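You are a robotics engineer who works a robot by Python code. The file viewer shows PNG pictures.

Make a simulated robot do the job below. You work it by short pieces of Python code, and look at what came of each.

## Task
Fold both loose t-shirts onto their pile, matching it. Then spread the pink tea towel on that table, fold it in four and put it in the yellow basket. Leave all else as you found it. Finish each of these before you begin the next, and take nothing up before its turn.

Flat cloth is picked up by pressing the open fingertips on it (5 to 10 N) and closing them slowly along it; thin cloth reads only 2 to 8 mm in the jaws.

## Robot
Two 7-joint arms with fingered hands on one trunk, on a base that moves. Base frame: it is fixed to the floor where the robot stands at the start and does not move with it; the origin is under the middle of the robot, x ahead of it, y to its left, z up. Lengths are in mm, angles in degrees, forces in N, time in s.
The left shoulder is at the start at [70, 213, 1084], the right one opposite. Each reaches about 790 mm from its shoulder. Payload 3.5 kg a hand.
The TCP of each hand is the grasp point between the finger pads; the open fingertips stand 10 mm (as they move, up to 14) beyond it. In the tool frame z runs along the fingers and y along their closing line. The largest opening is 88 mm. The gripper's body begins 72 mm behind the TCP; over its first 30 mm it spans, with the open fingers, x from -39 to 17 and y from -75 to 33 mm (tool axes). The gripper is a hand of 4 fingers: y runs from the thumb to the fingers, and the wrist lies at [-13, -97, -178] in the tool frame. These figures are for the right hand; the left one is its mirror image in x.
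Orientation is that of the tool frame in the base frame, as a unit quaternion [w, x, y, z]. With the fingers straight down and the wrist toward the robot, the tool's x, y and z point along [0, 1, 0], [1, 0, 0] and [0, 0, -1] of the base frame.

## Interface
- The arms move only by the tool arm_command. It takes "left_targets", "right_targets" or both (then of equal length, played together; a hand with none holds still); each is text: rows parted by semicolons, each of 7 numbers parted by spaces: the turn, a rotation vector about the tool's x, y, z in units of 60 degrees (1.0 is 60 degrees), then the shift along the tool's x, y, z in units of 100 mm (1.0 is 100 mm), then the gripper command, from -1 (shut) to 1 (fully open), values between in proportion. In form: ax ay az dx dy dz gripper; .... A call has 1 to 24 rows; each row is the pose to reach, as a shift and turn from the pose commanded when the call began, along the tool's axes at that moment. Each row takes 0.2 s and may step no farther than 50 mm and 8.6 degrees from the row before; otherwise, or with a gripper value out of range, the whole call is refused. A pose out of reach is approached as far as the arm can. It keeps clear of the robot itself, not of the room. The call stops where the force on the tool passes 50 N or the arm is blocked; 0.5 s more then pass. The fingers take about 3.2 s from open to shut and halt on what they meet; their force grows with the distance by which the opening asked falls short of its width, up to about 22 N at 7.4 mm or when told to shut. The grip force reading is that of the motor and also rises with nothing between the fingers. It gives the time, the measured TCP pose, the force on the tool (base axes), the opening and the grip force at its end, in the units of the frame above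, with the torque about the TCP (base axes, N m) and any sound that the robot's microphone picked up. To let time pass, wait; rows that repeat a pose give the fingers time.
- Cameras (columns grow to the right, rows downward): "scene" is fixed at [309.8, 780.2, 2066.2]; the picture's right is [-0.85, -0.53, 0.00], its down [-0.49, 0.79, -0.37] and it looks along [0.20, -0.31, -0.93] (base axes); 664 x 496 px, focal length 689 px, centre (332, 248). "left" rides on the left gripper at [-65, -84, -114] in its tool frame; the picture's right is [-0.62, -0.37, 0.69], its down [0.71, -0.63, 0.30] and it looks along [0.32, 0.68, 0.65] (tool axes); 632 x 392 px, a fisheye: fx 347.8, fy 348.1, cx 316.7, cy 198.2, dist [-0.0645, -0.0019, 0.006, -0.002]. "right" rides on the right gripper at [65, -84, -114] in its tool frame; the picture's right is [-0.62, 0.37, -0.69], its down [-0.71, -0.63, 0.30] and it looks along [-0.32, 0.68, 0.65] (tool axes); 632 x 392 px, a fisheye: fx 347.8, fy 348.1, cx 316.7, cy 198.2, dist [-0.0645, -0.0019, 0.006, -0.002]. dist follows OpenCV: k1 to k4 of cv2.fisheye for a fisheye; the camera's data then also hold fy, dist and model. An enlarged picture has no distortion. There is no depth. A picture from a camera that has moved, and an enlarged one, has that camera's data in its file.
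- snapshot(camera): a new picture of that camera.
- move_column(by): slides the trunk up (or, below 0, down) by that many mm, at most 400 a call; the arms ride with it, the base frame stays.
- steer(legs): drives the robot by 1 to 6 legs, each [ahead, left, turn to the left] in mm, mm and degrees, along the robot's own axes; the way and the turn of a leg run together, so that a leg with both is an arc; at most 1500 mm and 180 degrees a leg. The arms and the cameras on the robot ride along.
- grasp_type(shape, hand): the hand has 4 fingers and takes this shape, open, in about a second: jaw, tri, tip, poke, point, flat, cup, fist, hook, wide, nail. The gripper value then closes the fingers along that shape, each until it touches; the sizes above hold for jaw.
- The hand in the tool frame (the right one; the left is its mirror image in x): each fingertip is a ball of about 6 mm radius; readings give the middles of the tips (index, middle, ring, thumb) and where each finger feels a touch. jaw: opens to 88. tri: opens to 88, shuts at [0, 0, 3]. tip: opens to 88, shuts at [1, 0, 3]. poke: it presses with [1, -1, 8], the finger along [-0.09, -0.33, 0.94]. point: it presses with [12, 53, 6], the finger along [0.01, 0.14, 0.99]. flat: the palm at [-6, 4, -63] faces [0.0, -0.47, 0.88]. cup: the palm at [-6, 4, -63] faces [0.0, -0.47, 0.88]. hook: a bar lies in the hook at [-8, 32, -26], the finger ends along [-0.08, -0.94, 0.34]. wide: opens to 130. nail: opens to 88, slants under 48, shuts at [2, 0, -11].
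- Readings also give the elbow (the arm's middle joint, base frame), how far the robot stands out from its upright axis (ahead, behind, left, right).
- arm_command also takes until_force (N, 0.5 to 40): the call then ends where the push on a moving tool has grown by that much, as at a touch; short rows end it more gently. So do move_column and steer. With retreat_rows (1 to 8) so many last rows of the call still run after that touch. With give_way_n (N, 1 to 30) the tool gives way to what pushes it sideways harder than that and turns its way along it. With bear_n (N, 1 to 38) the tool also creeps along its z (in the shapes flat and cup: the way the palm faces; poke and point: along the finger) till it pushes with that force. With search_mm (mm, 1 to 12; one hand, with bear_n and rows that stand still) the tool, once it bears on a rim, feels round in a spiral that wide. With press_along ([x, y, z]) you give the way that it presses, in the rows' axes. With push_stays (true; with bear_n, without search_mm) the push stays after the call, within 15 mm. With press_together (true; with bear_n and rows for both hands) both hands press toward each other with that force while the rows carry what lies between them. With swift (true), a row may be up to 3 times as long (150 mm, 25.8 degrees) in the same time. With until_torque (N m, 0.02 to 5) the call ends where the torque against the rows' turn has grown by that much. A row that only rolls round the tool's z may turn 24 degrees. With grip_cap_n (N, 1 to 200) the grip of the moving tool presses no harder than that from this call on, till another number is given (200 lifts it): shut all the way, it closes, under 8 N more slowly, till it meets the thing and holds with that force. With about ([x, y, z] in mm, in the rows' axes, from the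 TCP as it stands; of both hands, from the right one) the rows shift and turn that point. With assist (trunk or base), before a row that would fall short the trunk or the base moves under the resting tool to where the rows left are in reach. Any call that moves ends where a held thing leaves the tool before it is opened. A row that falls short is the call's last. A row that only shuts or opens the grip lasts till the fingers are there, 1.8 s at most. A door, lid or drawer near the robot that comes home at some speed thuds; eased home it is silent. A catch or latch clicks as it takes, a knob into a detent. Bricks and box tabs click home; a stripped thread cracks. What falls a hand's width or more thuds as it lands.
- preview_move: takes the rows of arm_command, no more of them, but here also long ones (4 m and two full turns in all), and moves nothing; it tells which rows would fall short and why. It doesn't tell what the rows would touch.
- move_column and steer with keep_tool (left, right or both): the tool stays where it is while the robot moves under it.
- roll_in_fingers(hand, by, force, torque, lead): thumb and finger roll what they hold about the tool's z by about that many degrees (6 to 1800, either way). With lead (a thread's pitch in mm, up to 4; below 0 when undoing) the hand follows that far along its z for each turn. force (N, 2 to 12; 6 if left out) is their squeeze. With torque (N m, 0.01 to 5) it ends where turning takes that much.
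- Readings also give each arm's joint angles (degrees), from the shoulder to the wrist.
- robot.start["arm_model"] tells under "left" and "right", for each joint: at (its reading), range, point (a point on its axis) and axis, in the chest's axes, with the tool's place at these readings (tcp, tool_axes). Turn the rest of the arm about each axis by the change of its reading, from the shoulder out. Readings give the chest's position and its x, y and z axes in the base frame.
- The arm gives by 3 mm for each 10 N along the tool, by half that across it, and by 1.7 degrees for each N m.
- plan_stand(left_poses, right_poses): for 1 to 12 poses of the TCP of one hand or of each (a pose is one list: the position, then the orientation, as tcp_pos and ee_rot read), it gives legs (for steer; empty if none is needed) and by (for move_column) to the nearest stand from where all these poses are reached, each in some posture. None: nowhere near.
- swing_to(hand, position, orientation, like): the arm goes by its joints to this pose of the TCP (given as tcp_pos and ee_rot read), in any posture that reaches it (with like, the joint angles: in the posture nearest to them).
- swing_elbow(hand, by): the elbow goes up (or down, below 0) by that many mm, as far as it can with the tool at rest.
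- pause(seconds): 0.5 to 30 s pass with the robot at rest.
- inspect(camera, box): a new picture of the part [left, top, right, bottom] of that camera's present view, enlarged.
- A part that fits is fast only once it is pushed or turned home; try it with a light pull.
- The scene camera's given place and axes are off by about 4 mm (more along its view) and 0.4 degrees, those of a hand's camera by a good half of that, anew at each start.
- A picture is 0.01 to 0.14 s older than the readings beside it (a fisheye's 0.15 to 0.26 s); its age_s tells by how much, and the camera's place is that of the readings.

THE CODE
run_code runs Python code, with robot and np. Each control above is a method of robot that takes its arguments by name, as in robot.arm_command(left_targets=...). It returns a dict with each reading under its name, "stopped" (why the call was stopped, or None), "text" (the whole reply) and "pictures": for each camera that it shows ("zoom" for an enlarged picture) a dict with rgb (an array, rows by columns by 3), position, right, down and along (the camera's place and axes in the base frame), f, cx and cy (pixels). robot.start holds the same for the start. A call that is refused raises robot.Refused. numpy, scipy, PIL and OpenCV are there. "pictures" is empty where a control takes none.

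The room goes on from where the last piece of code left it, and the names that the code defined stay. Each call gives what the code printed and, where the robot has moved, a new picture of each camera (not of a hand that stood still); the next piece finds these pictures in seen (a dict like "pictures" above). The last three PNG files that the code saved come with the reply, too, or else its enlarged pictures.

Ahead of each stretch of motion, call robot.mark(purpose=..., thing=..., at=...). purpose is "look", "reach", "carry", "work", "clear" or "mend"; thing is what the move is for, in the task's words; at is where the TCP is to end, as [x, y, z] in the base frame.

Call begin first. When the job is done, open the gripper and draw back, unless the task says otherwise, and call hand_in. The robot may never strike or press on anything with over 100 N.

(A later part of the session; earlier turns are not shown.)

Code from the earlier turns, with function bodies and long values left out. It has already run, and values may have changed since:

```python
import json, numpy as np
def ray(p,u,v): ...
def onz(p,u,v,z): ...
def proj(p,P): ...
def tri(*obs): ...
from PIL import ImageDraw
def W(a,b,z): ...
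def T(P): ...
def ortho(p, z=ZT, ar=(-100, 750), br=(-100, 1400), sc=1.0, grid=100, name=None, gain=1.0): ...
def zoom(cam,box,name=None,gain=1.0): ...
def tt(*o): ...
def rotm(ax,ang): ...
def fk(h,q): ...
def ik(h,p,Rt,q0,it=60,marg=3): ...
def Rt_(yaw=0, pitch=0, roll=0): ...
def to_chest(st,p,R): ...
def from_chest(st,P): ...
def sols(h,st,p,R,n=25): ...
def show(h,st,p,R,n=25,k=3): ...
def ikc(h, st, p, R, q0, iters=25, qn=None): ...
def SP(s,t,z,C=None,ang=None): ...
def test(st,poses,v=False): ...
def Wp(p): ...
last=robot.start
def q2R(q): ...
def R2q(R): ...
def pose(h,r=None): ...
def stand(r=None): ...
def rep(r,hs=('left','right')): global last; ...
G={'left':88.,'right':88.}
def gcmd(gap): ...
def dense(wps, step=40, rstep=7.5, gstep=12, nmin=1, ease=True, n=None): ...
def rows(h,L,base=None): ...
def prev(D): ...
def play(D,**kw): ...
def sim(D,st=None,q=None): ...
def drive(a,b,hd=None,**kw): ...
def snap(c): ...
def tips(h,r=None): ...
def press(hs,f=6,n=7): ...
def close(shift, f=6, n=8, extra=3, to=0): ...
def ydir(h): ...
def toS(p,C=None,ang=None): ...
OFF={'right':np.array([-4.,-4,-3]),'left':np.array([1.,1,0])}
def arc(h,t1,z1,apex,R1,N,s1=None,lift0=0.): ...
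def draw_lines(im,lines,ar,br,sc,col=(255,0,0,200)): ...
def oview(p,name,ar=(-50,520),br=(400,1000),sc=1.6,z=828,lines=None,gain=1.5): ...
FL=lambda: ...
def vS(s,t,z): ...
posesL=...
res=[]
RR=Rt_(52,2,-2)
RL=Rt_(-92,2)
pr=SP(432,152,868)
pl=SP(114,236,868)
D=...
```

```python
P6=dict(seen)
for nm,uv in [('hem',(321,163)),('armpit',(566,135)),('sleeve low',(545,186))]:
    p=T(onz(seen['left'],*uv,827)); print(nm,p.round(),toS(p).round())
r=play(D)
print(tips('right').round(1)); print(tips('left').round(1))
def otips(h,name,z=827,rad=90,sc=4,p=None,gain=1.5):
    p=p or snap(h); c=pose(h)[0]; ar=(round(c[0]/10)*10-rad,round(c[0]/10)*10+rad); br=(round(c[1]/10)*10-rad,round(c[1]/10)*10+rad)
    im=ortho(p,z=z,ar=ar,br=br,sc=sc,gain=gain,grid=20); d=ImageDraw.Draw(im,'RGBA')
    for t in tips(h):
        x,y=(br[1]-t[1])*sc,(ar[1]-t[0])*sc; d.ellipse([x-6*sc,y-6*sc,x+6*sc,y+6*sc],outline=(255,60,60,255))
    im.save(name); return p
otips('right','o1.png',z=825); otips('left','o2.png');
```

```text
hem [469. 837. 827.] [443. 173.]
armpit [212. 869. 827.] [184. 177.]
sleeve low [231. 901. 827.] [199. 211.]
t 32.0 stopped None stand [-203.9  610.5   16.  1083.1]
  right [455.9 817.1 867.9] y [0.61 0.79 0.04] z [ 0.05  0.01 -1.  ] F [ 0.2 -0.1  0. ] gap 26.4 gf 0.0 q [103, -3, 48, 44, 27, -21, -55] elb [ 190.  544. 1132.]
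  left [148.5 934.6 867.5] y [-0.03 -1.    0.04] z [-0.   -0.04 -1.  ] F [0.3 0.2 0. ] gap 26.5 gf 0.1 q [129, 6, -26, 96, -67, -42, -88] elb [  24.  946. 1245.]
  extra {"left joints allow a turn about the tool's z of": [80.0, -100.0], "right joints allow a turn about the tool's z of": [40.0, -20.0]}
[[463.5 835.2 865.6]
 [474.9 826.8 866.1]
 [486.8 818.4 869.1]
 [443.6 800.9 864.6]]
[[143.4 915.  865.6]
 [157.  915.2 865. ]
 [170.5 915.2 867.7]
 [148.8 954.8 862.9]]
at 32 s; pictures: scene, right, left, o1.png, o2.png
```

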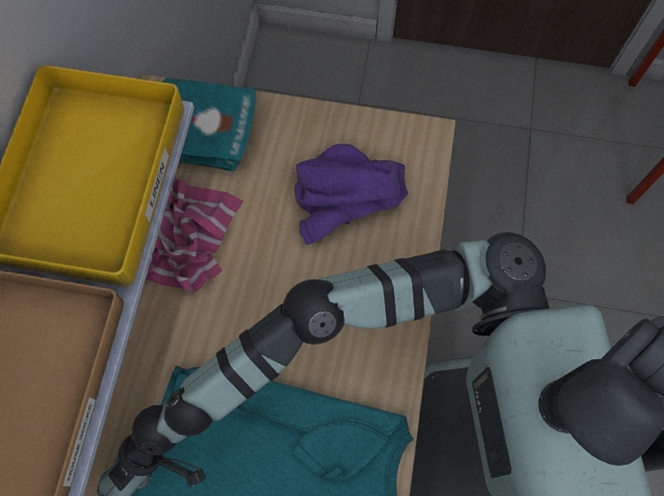

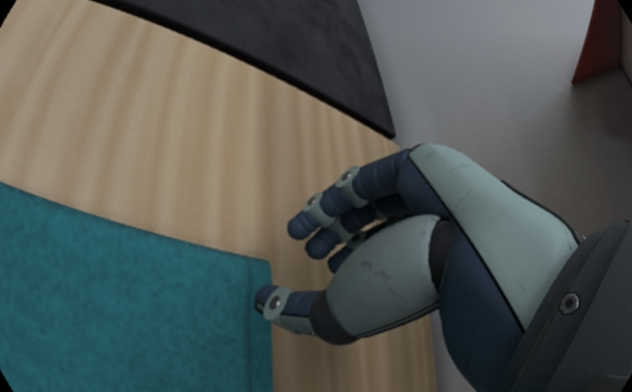

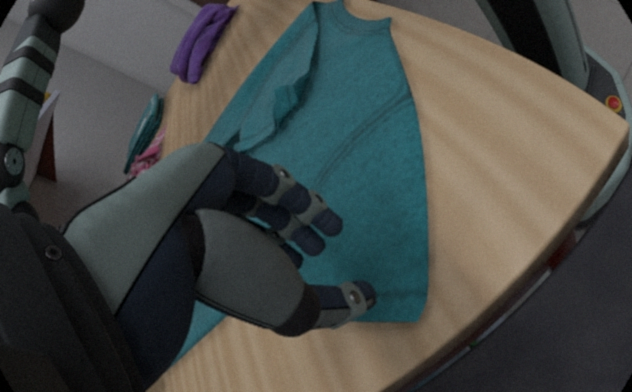

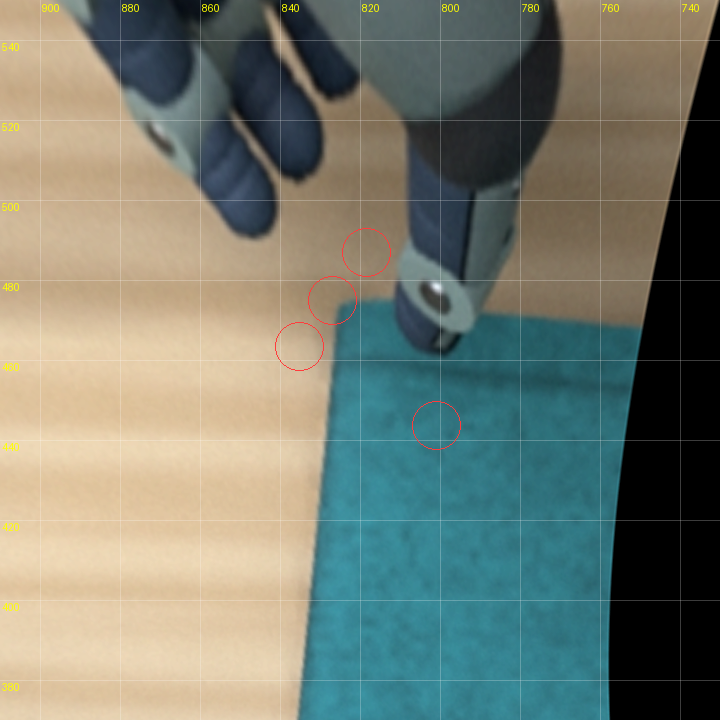

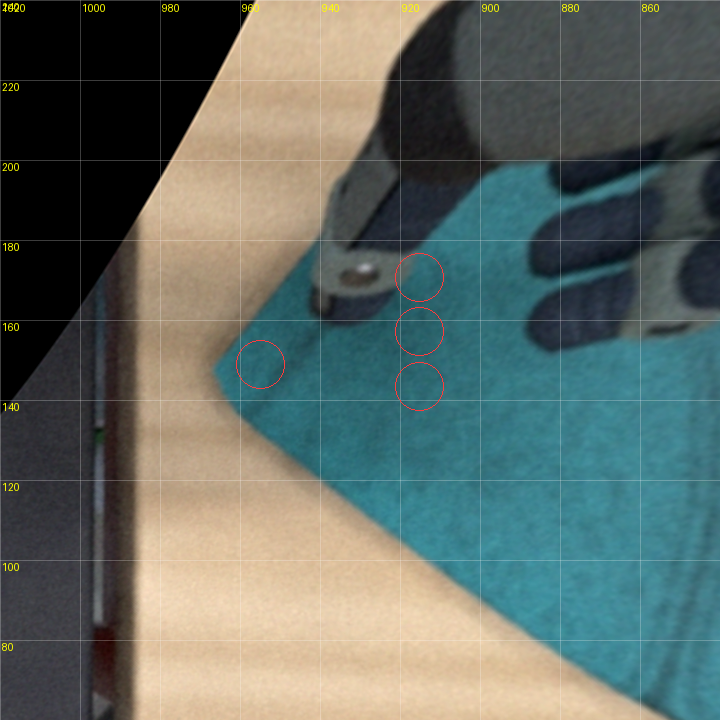

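```python
OFF={'right':np.array([2.,-6,-2]),'left':np.array([-1.,6,0])}
pR,_=pose('right'); pL,_=pose('left')
D=dense({'right':[(np.array([pR[0]-3,pR[1]-5,840]),RR,26)],'left':[(np.array([pL[0]-1,pL[1]+5,842]),RL,26)]},step=15)
r=play(D)
robot.mark(purpose='work',thing='teal t-shirt',at=Wp(pose('right')[0]).round().tolist())
r=press(['left','right'],n=6)
if not r['stopped']:
    r=close({'right':-18*ydir('right'),'left':12*ydir('left')},n=6,extra=3)
zoom('right',[190,170,400,380],'z0.png',1.4); zoom('left',[240,170,450,380],'z1.png',1.4);
for h in ('left','right'): print(h,toS(pose(h)[0]-OFF[h]))
```

```text
t 32.9 stopped None stand [-203.9  610.5   16.  1083.1]
  right [453.7 812.  840. ] y [0.62 0.79 0.04] z [ 0.05  0.01 -1.  ] F [ 0.3 -0.1  0. ] gap 26.4 gf 0.1 q [101, -2, 48, 46, 25, -18, -56] elb [ 194.  539. 1120.]
  left [147.7 940.4 842.2] y [-0.03 -1.    0.03] z [-0.   -0.03 -1.  ] F [ 0.  -0.2 -0.1] gap 26.5 gf 0.1 q [125, 6, -26, 95, -66, -40, -91] elb [  33.  950. 1229.]
  extra {"left joints allow a turn about the tool's z of": [80.0, -110.0], "right joints allow a turn about the tool's z of": [40.0, -20.0]}
t 34.6 stopped None stand [-203.9  610.5   16.  1082.9]
  left [147.4 939.8 835.5] y [-0.03 -1.    0.03] z [ 0.   -0.03 -1.  ] F [0.1 1.2 6.4] gap 26.9 gf 0.0 q [124, 6, -26, 95, -66, -39, -91] elb [  36.  950. 1224.]
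  right [453.4 812.1 834.2] y [0.62 0.79 0.04] z [ 0.05  0.01 -1.  ] F [-0.3 -1.   5.9] gap 26.5 gf 0.1 q [100, -2, 47, 44, 25, -18, -56] elb [ 195.  541. 1115.]
  extra {'left_mean force': [-0.1, 0.65, 3.3], 'right_mean force': [0.18, -0.63, 3.49], "left joints allow a turn about the tool's z of": [80.0, -110.0], "right joints allow a turn about the tool's z of": [40.0, -20.0]}
t 36.9 stopped None stand [-203.9  610.5   16.  1082.9]
  right [442.2 798.  831.1] y [0.62 0.79 0.04] z [ 0.05  0.01 -1.  ] F [-0.6  0.5  5.5] gap 4.6 gf 22.1 q [102, 2, 48, 54, 25, -12, -55] elb [ 201.  520. 1128.]
  left [145.5 927.3 834.7] y [-0.04 -1.    0.03] z [-0.   -0.03 -1.  ] F [-1.8  1.1  7. ] gap 3.1 gf 21.8 q [124, 5, -25, 97, -65, -38, -92] elb [  38.  943. 1226.]
  extra {'left_mean force': [-0.56, 0.56, 7.15], 'right_mean force': [-0.05, 0.71, 4.86], "left joints allow a turn about the tool's z of": [80.0, -100.0], "right joints allow a turn about the tool's z of": [50.0, -30.0]}
left [113.41561864 222.14525646]
right [417.97836149 137.27407482]
at 38 s; pictures: scene, right, left, z0.png, z1.png
```

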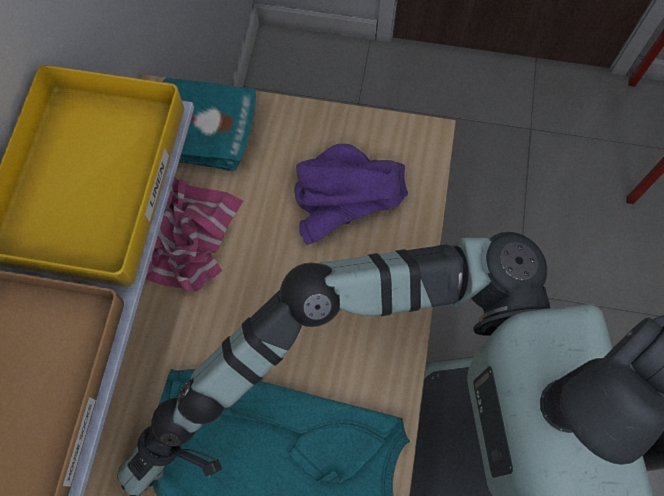

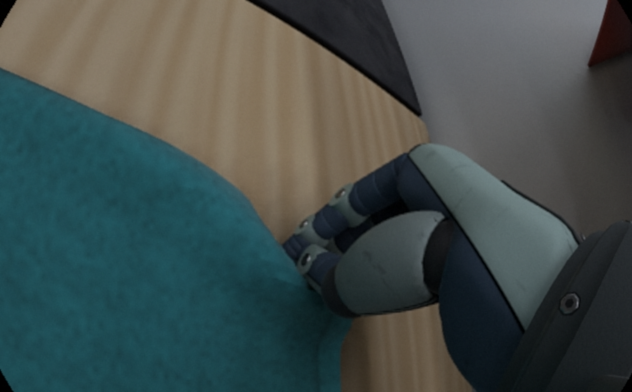

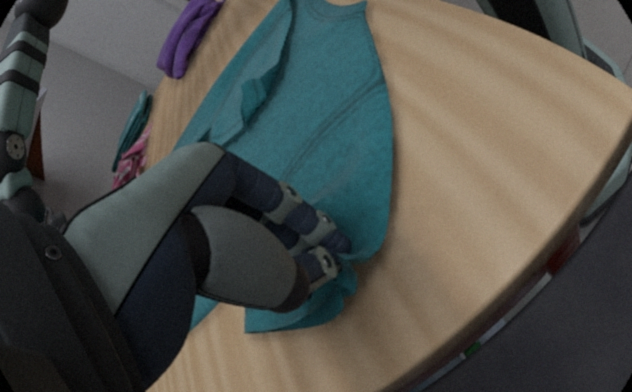

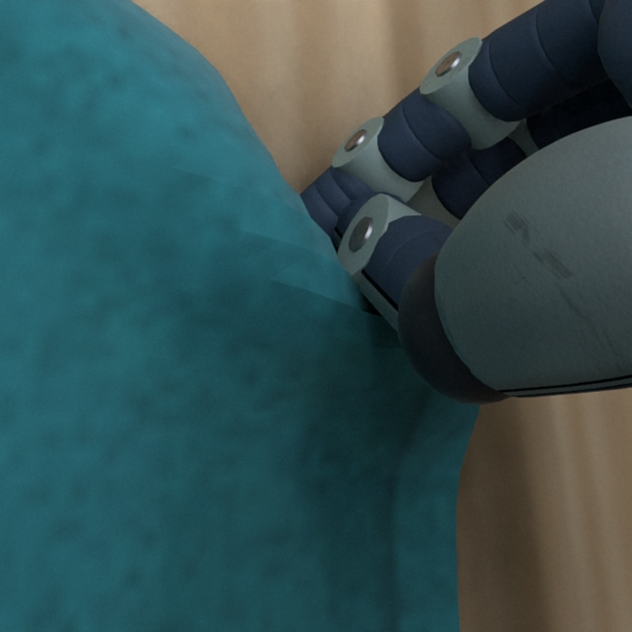

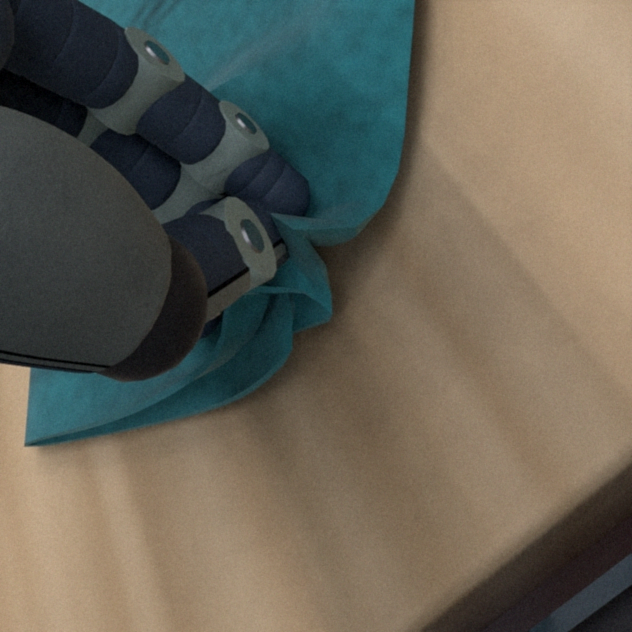

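```python
oview(seen['scene'],'o1.png',br=(520,880),lines=FL(),z=830,sc=1.8)
oview(seen['left'],'o2.png',br=(560,1000),ar=(-30,350),lines=FL(),z=828,sc=2)
oview(seen['right'],'o3.png',br=(700,950),ar=(250,520),lines=FL(),z=826,sc=2.5)
```

```text
at 38 s; pictures: o1.png, o2.png, o3.png
```

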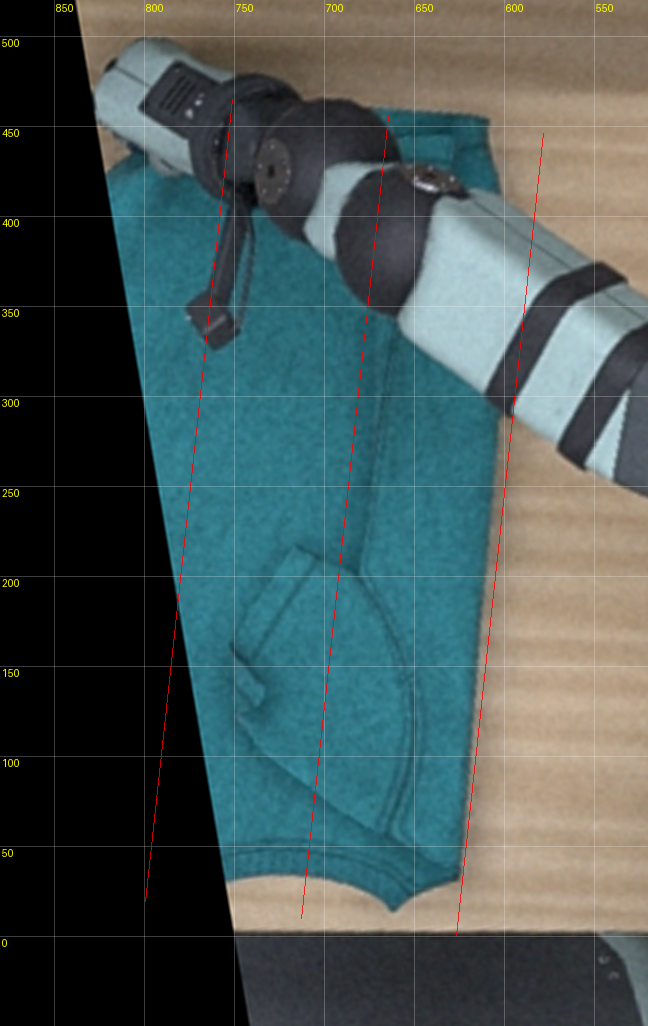

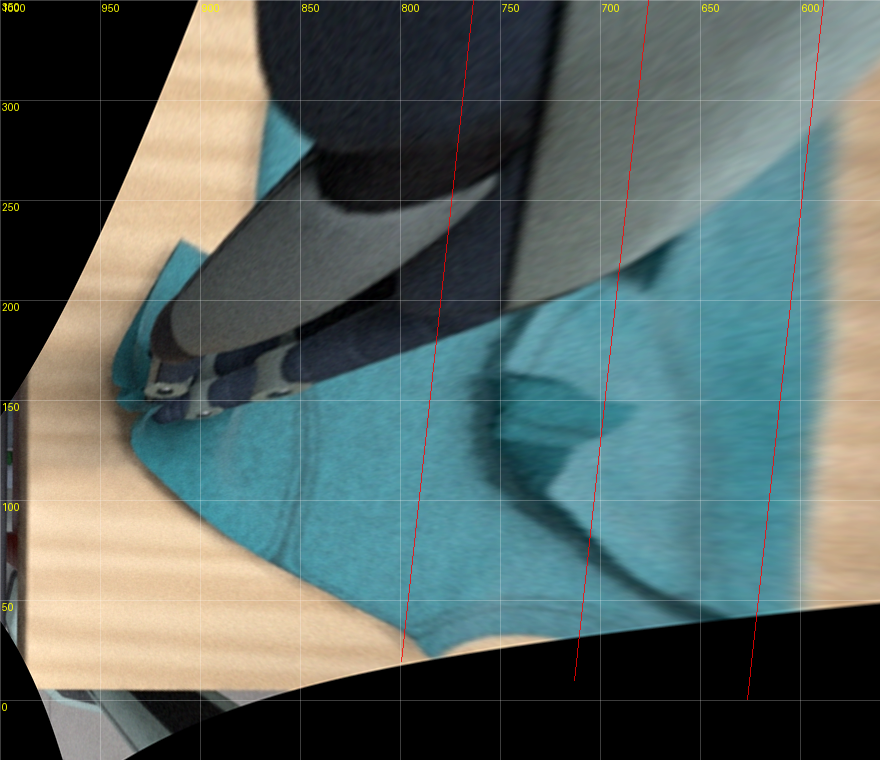

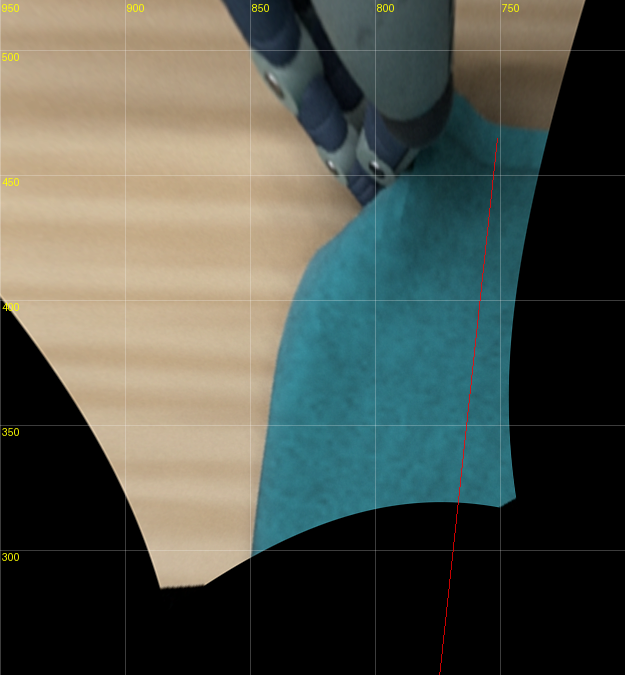

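```python
SC=np.array([19.5,716.]); sang=-5.6
for h in ('left','right'): print(h,toS(pose(h)[0]-OFF[h]))
D={'left':arc('left',-52,852,95,Rt_(-95,-22),16),'right':arc('right',26,848,42,Rt_(86,20,-2),16)}
r=prev(D)
if 'every row is in reach' in r['text']:
    robot.mark(purpose='work',thing='teal t-shirt',at=Wp(D['left'][-1][0]).round().tolist())
    r=play(D)
    oview(snap('scene'),'o1.png',br=(520,880),lines=FL(),z=832,sc=1.8)
    oview(snap('right'),'o2.png',br=(600,900),ar=(100,520),lines=FL(),z=830,sc=2)
    oview(snap('left'),'o3.png',br=(560,860),ar=(-20,300),lines=FL(),z=830,sc=2)
```

```text
left [106.40397495 216.71460767]
right [410.06126574 128.65876428]
preview N 16 : every row is in reach
left fingertips at the last pose, as now bent (base frame): [[358.0, 635.0, 844.0], [372.0, 640.0, 844.0], [384.0, 647.0, 849.0], [366.0, 636.0, 849.0]]
right fingertips at the last pose, as now bent (base frame): [[632.0, 794.0, 842.0], [645.0, 800.0, 842.0], [658.0, 801.0, 843.0], [637.0, 798.0, 848.0]]
t 40.0 stopped stopped in row 1 (right hand): the held thing left the tool; the commanded pose is now the measured one stand [-203.9  610.5   16.  1083. ]
  left [147.8 926.  834.8] y [-0.04 -1.    0.04] z [-0.   -0.04 -1.  ] F [-0.6  0.   2.4] gap 0.0 gf 22.1 q [126, 8, -20, 98, -58, -41, -94] elb [  27.  957. 1233.]
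  right [443.3 797.4 831.9] y [0.62 0.79 0.04] z [ 0.06  0.   -1.  ] F [ 0.4 -0.6  2.1] gap 1.2 gf 21.8 q [103, 2, 48, 55, 25, -12, -55] elb [ 200.  519. 1130.]
  extra {"left joints allow a turn about the tool's z of": [80.0, -110.0], "right joints allow a turn about the tool's z of": [50.0, -30.0], 'stopped in row 1 (right hand)': 'the held thing left the tool; the commanded pose is now the measured one'}
at 40 s; pictures: scene, o1.png, o2.png, o3.png
```

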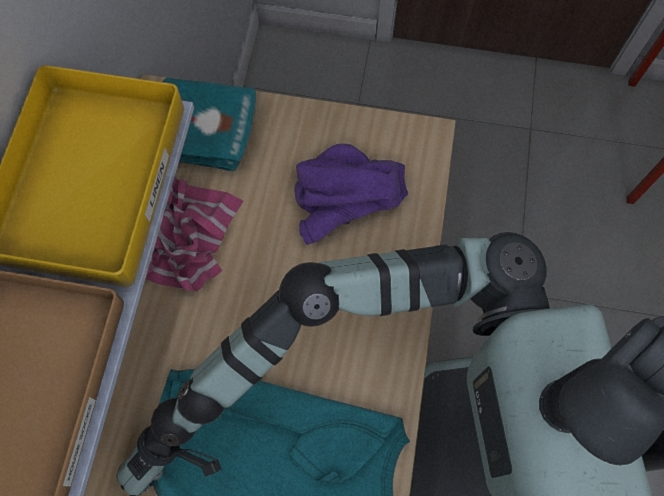

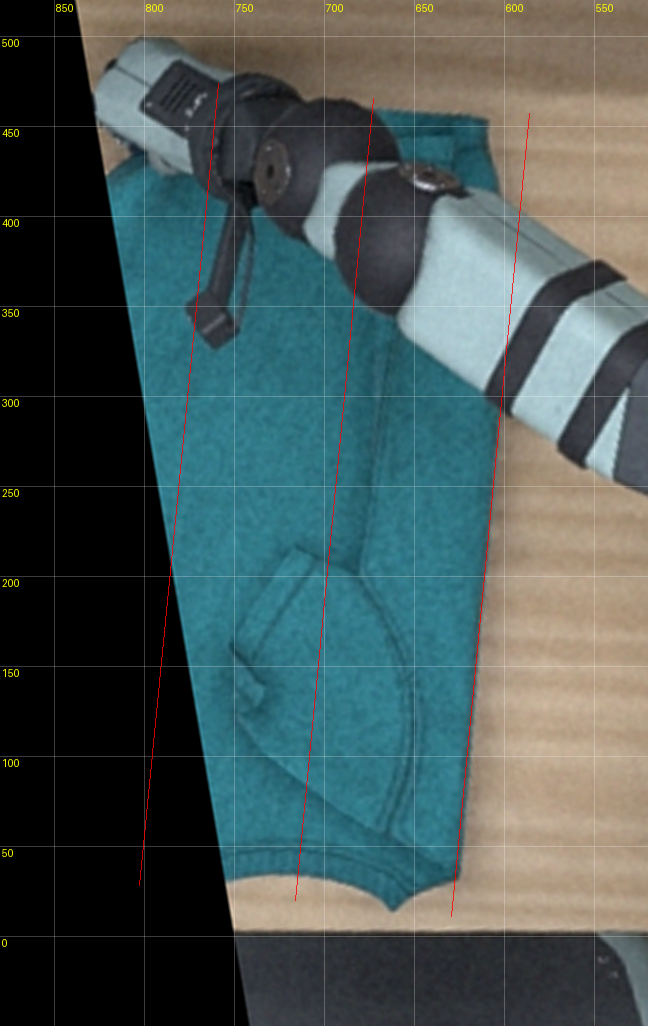

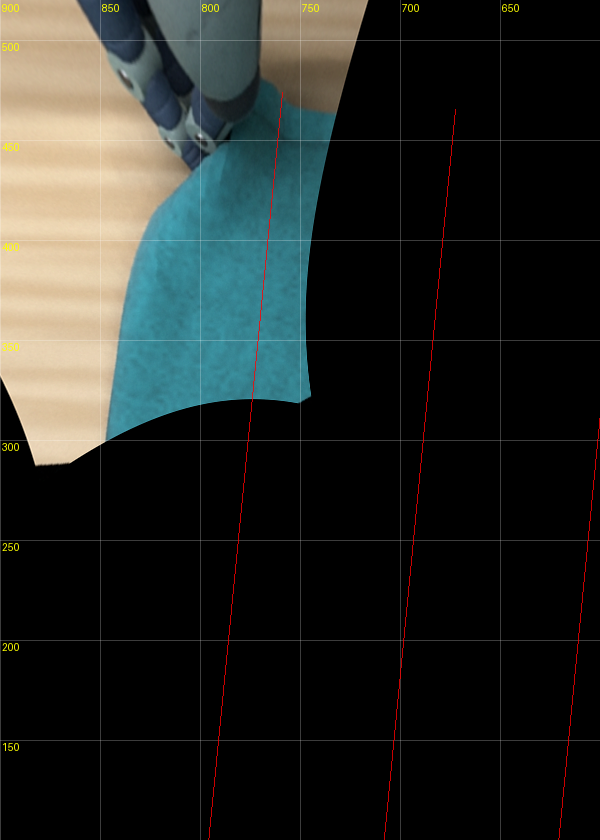

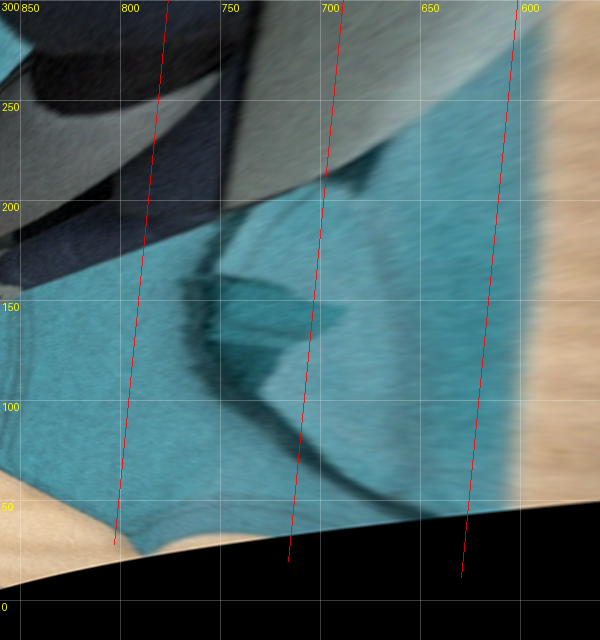

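```python
G['left']=G['right']=0.
DF={'left':arc('left',-52,852,95,Rt_(-95,-22),16),'right':arc('right',26,848,42,Rt_(86,20,-2),16)}
r=play({h:L[:4] for h,L in DF.items()})
zoom('right',[190,170,400,380],'z0.png',1.6); zoom('left',[240,170,450,380],'z1.png',1.4);
```

```text
t 42.1 stopped None stand [-203.9  610.5   16.  1083.1]
  left [143.9 889.  895. ] y [-0.05 -1.   -0.05] z [ 0.01  0.05 -1.  ] F [-0.3  0.1  0. ] gap 0.5 gf 3.2 q [140, 0, -19, 108, -56, -40, -90] elb [   3.  901. 1290.]
  right [442.3 783.5 858.8] y [0.52 0.85 0.1 ] z [ 0.07  0.07 -0.99] F [ 0.2 -0.3  0. ] gap 1.7 gf 3.5 q [106, 9, 48, 62, 19, -14, -60] elb [ 206.  483. 1148.]
  extra {"left joints allow a turn about the tool's z of": [70.0, -90.0], "right joints allow a turn about the tool's z of": [70.0, -40.0]}
at 42 s; pictures: scene, right, left, z0.png, z1.png
```

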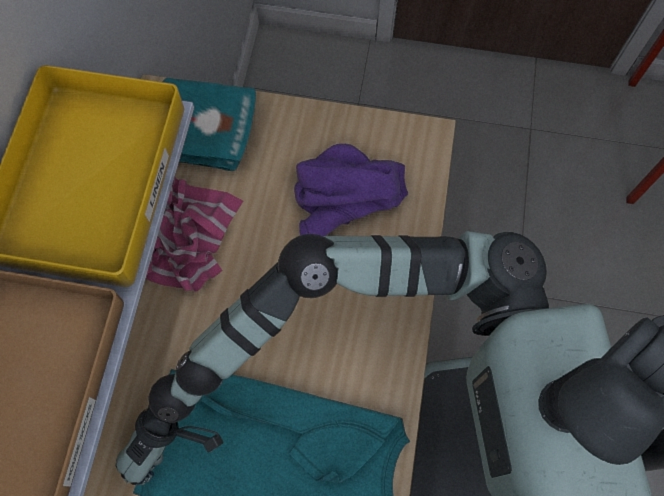

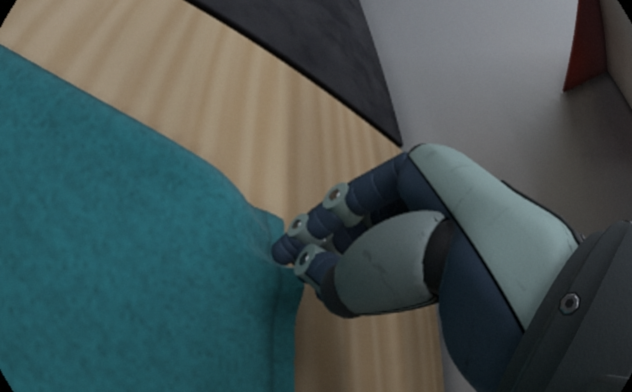

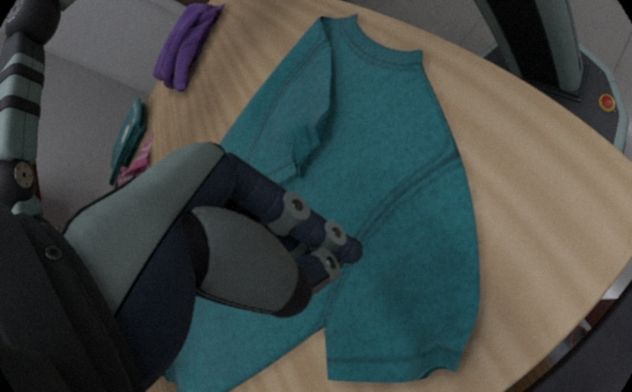

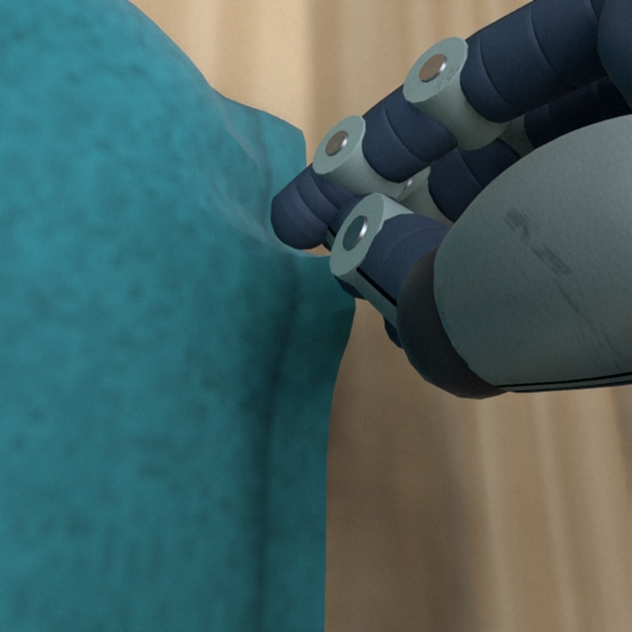

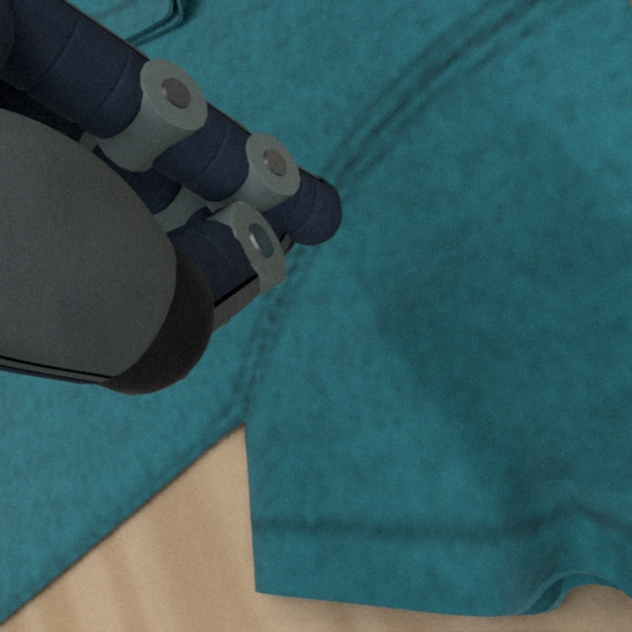

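```python
otips('right','o1.png',z=826); otips('left','o2.png',rad=100);
print(last['text'])
```

```text
time: 42.1
left_tcp_pos: [296.5, 860.6, 895.0]
left_ee_rot: [-0.026, 0.985, 0.171, -0.001]
left_wrist_force: [-0.3, 0.0, 0.0]
left_ft_torque: [0.0, -0.03, 0.02]
left_finger_gap: 0.5
left_grasp_force: 3.2
left_shape: jaw
left_fingertips: [[-7.5, 0.0, 3.4], [9.1, 2.2, 2.9], [23.3, 3.4, 0.3], [1.4, 2.0, -3.5]]
left_joint angles: [139.6, -0.5, -19.0, 107.8, -56.5, -39.9, -90.2]
left_elbow: [161.8, 817.9, 1290.1]
right_tcp_pos: [612.6, 877.0, 858.8]
right_ee_rot: [0.016, 0.079, 0.996, 0.049]
right_wrist_force: [0.3, -0.2, 0.0]
right_ft_torque: [0.03, 0.04, 0.03]
right_finger_gap: 1.7
right_grasp_force: 3.5
right_shape: jaw
right_fingertips: [[6.5, 5.2, 3.6], [-9.9, 4.0, 2.2], [-23.2, 3.0, 0.3], [-1.4, 2.3, -2.6]]
right_joint angles: [106.5, 9.1, 48.1, 62.1, 18.6, -14.0, -59.8]
right_elbow: [508.9, 509.1, 1148.1]
left joints allow a turn about the tool's z of: [70.0, -90.0]
right joints allow a turn about the tool's z of: [70.0, -40.0]
trunk travel left (down, up): [-646.0, 194.0]
robot x, y, heading: [81.4, 470.4, 38.4]
stands out: [710.0, 260.0, 340.0, 310.0]
chest position: [83.2, 473.1, 1083.1]
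chest axes: [[0.7785, 0.6277, -0.004], [-0.6277, 0.7785, -0.0004], [0.0028, 0.0028, 1.0]]
at 42 s; pictures: o1.png, o2.png
```

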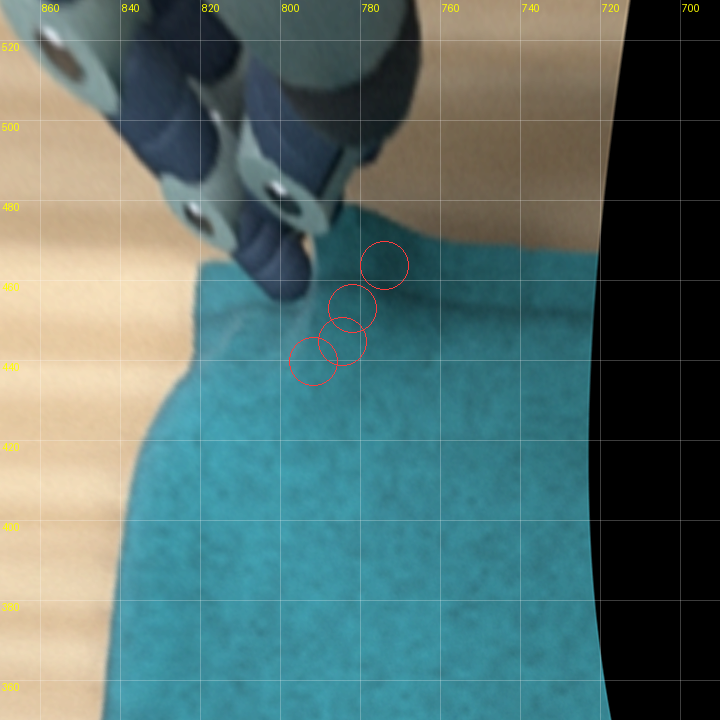

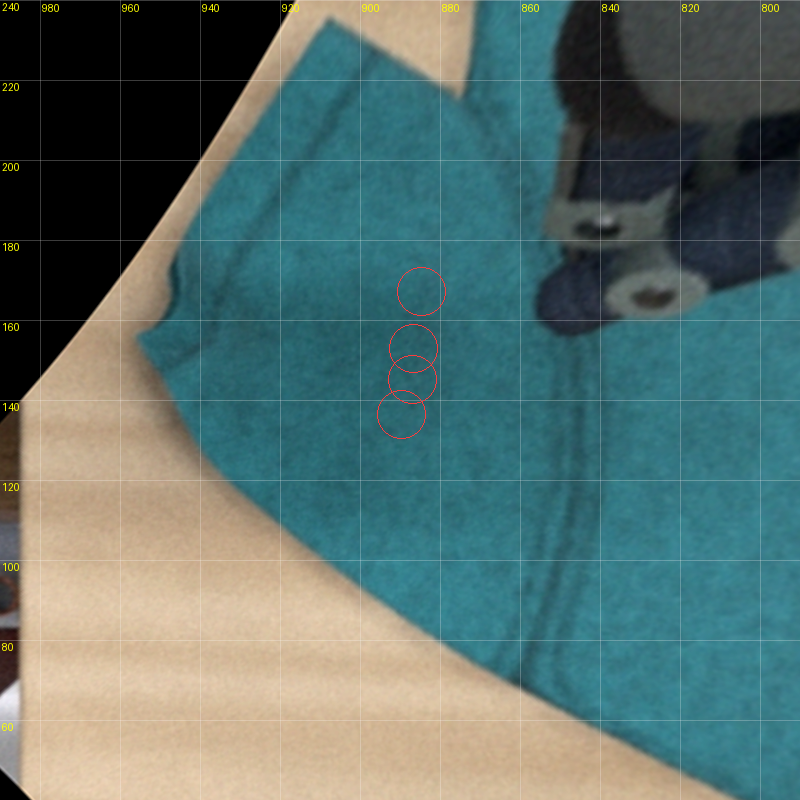

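```python
robot.mark(purpose='mend',thing='teal t-shirt',at=W(442,798,834).round().tolist())
RR=Rt_(50,2,-2); RL=Rt_(-92,2)
D=dense({'right':[(np.array([442,797,858]),RR,34),(np.array([441.5,797,840]),RR,34)],'left':[(np.array([153,921,862]),RL,36),(np.array([154,922,842]),RL,36)]},step=16,gstep=6)
r=play(D)
r=press(['left','right'],n=6,f=7)
print(tips('right').round(1)); print(tips('left').round(1))
if not r['stopped']:
    r=close({'right':-18*ydir('right'),'left':14*ydir('left')},n=9,extra=4,f=7)
    print(r['left_fingertips'],r['right_fingertips'])
zoom('right',[190,170,400,380],'z0.png',1.6); zoom('left',[240,170,450,380],'z1.png',1.4);
for h in ('left','right'): print(h,toS(pose(h)[0]-OFF[h]))
```

```text
t 44.3 stopped None stand [-203.9  610.5   16.  1083.1]
  right [440.9 796.9 840.1] y [0.64 0.77 0.04] z [ 0.05  0.01 -1.  ] F [ 0.1 -0.2  0. ] gap 33.3 gf 0.1 q [105, 2, 47, 57, 25, -12, -52] elb [ 199.  517. 1139.]
  left [153.5 922.  842.3] y [-0.03 -1.    0.04] z [-0.01 -0.04 -1.  ] F [-0.1  0.   0. ] gap 36.0 gf 0.1 q [127, 8, -19, 97, -58, -41, -92] elb [  26.  955. 1237.]
  extra {"left joints allow a turn about the tool's z of": [80.0, -110.0], "right joints allow a turn about the tool's z of": [50.0, -30.0]}
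t 45.7 stopped None stand [-203.9  610.5   16.  1083.3]
  left [153.1 921.8 835.5] y [-0.03 -1.    0.03] z [-0.   -0.03 -1.  ] F [0.  0.3 7.2] gap 36.7 gf 0.1 q [126, 8, -19, 97, -57, -40, -93] elb [  29.  954. 1232.]
  right [442.  796.7 834.1] y [0.64 0.77 0.04] z [ 0.05  0.01 -1.  ] F [-0.5 -0.6  7.5] gap 34.0 gf 0.1 q [103, 2, 47, 55, 25, -12, -52] elb [ 199.  519. 1133.]
  extra {'left_mean force': [-0.08, 0.21, 3.5], 'right_mean force': [0.2, -0.34, 3.42], "left joints allow a turn about the tool's z of": [80.0, -110.0], "right joints allow a turn about the tool's z of": [50.0, -30.0]}
[[452.9 817.8 831.6]
 [463.4 808.6 832.2]
 [474.3 799.2 835.6]
 [426.8 778.7 830.7]]
[[147.3 897.9 833.8]
 [161.2 898.1 833.8]
 [175.7 895.7 836. ]
 [155.2 946.  832.7]]
t 48.6 stopped None stand [-203.9  610.5   16.  1083.2]
  right [432.3 783.7 832.9] y [0.64 0.77 0.05] z [ 0.06  0.01 -1.  ] F [1.9 0.9 7.5] gap 4.2 gf 21.6 q [106, 6, 47, 64, 24, -7, -52] elb [ 203.  499. 1144.]
  left [153.4 907.2 834.1] y [-0.03 -1.    0.03] z [-0.01 -0.03 -1.  ] F [1.2 1.1 7.4] gap 6.0 gf 21.9 q [126, 6, -18, 99, -57, -39, -93] elb [  32.  947. 1234.]
  extra {'left_mean force': [0.57, 1.38, 7.36], 'right_mean force': [0.99, 1.69, 7.64], "left joints allow a turn about the tool's z of": [80.0, -110.0], "right joints allow a turn about the tool's z of": [60.0, -40.0]}
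[[-7.2, 8.4, 2.6], [8.6, 7.1, 1.9], [22.9, 4.0, 1.1], [-1.7, 0.0, -0.2]] [[6.7, 8.3, 3.3], [-9.5, 6.2, 2.0], [-23.0, 1.8, 0.4], [0.2, -0.1, -0.9]]
left [116.14234499 197.46534407]
right [401.68808408 113.43214847]
at 49 s; pictures: scene, right, left, z0.png, z1.png
```

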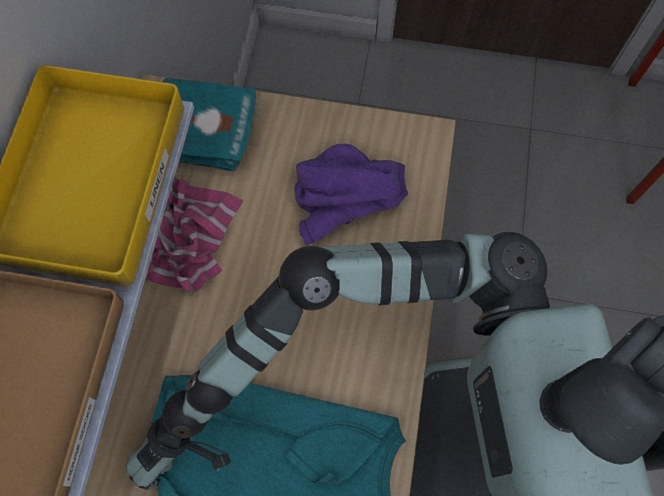

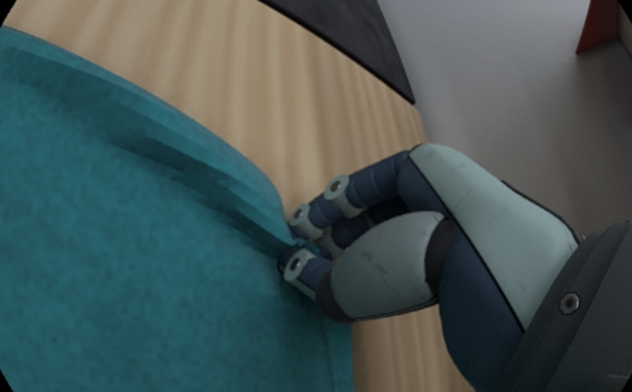

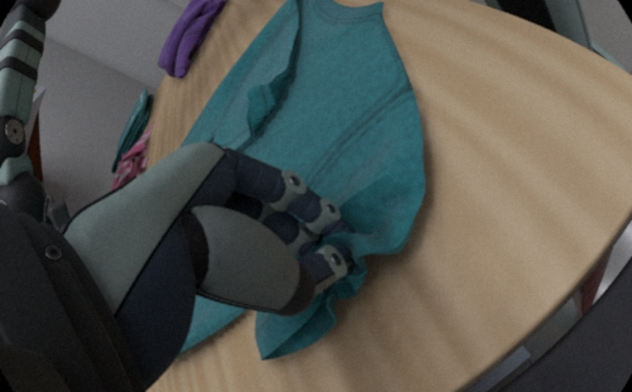

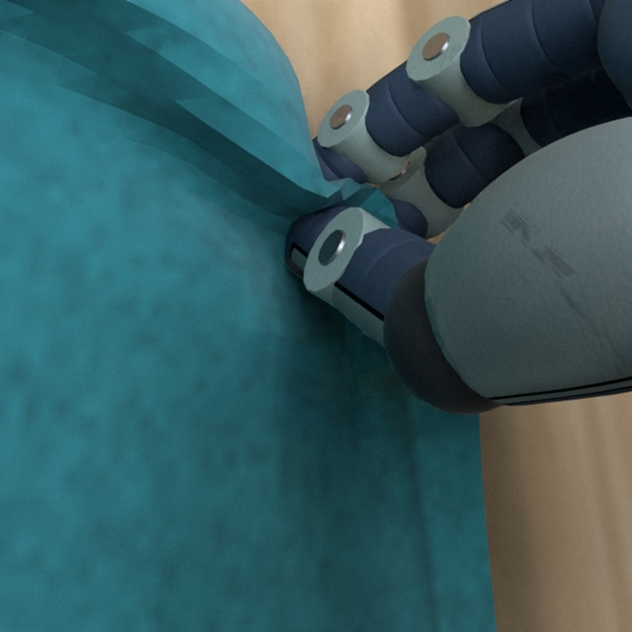

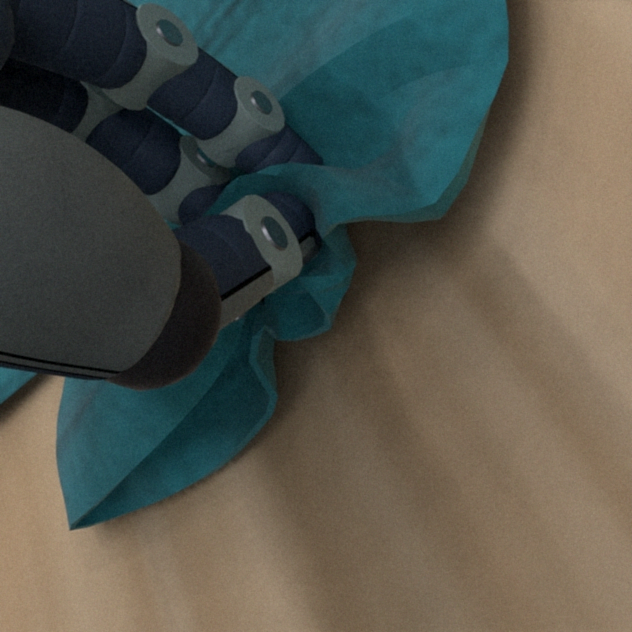

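```python
oview(seen['scene'],'o1.png',br=(520,880),lines=FL(),z=830,sc=1.8)
oview(seen['right'],'o3.png',br=(700,950),ar=(250,520),lines=FL(),z=826,sc=2.5)
```

```text
at 49 s; pictures: o1.png, o3.png
```

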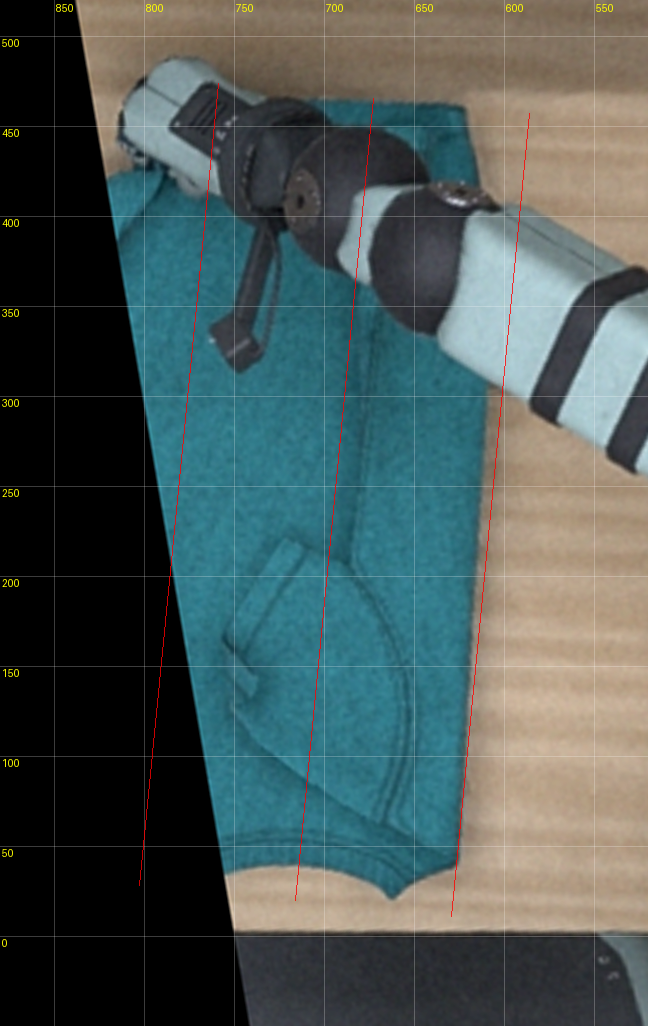

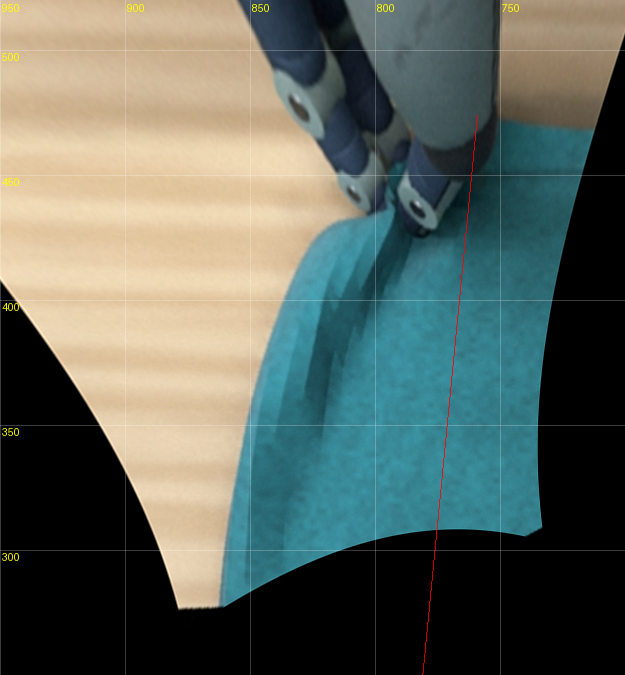

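```python
SC=np.array([25.,716.]); sang=-4.0
for h in ('left','right'): print(h,toS(pose(h)[0]-OFF[h]))
D={'left':arc('left',-38,852,85,Rt_(-94,-22),16),'right':arc('right',38,847,30,Rt_(86,20,-2),16,s1=408)}
robot.mark(purpose='work',thing='teal t-shirt',at=Wp(D['left'][-1][0]).round().tolist())
r=play(D)
oview(snap('scene'),'o1.png',br=(520,880),lines=FL(),z=832,sc=1.8)
oview(snap('right'),'o2.png',br=(600,900),ar=(100,520),lines=FL(),z=830,sc=2)
oview(snap('left'),'o3.png',br=(560,860),ar=(-20,300),lines=FL(),z=830,sc=2)
```

```text
left [116.12401656 193.7618101 ]
right [399.21208113 101.78847282]
t 54.0 stopped None stand [-203.9  610.5   16.  1083.6]
  left [137.4 677.1 849.3] y [-0.06 -0.93 -0.37] z [ 0.03  0.37 -0.93] F [0.1 0.1 0.1] gap 3.9 gf 21.8 q [138, -8, 42, 113, 8, -24, -77] elb [  23.  835. 1282.]
  right [434.1 719.7 840.1] y [0.07 0.94 0.33] z [ 0.05  0.33 -0.94] F [ 0.2 -0.6  0.5] gap 0.2 gf 22.3 q [98, 24, 45, 61, -10, -35, -82] elb [ 217.  406. 1104.]
  extra {"left joints allow a turn about the tool's z of": [30.0, -50.0], "right joints allow a turn about the tool's z of": [140.0, -30.0]}
at 54 s; pictures: scene, right, left, o1.png, o2.png, o3.png
```

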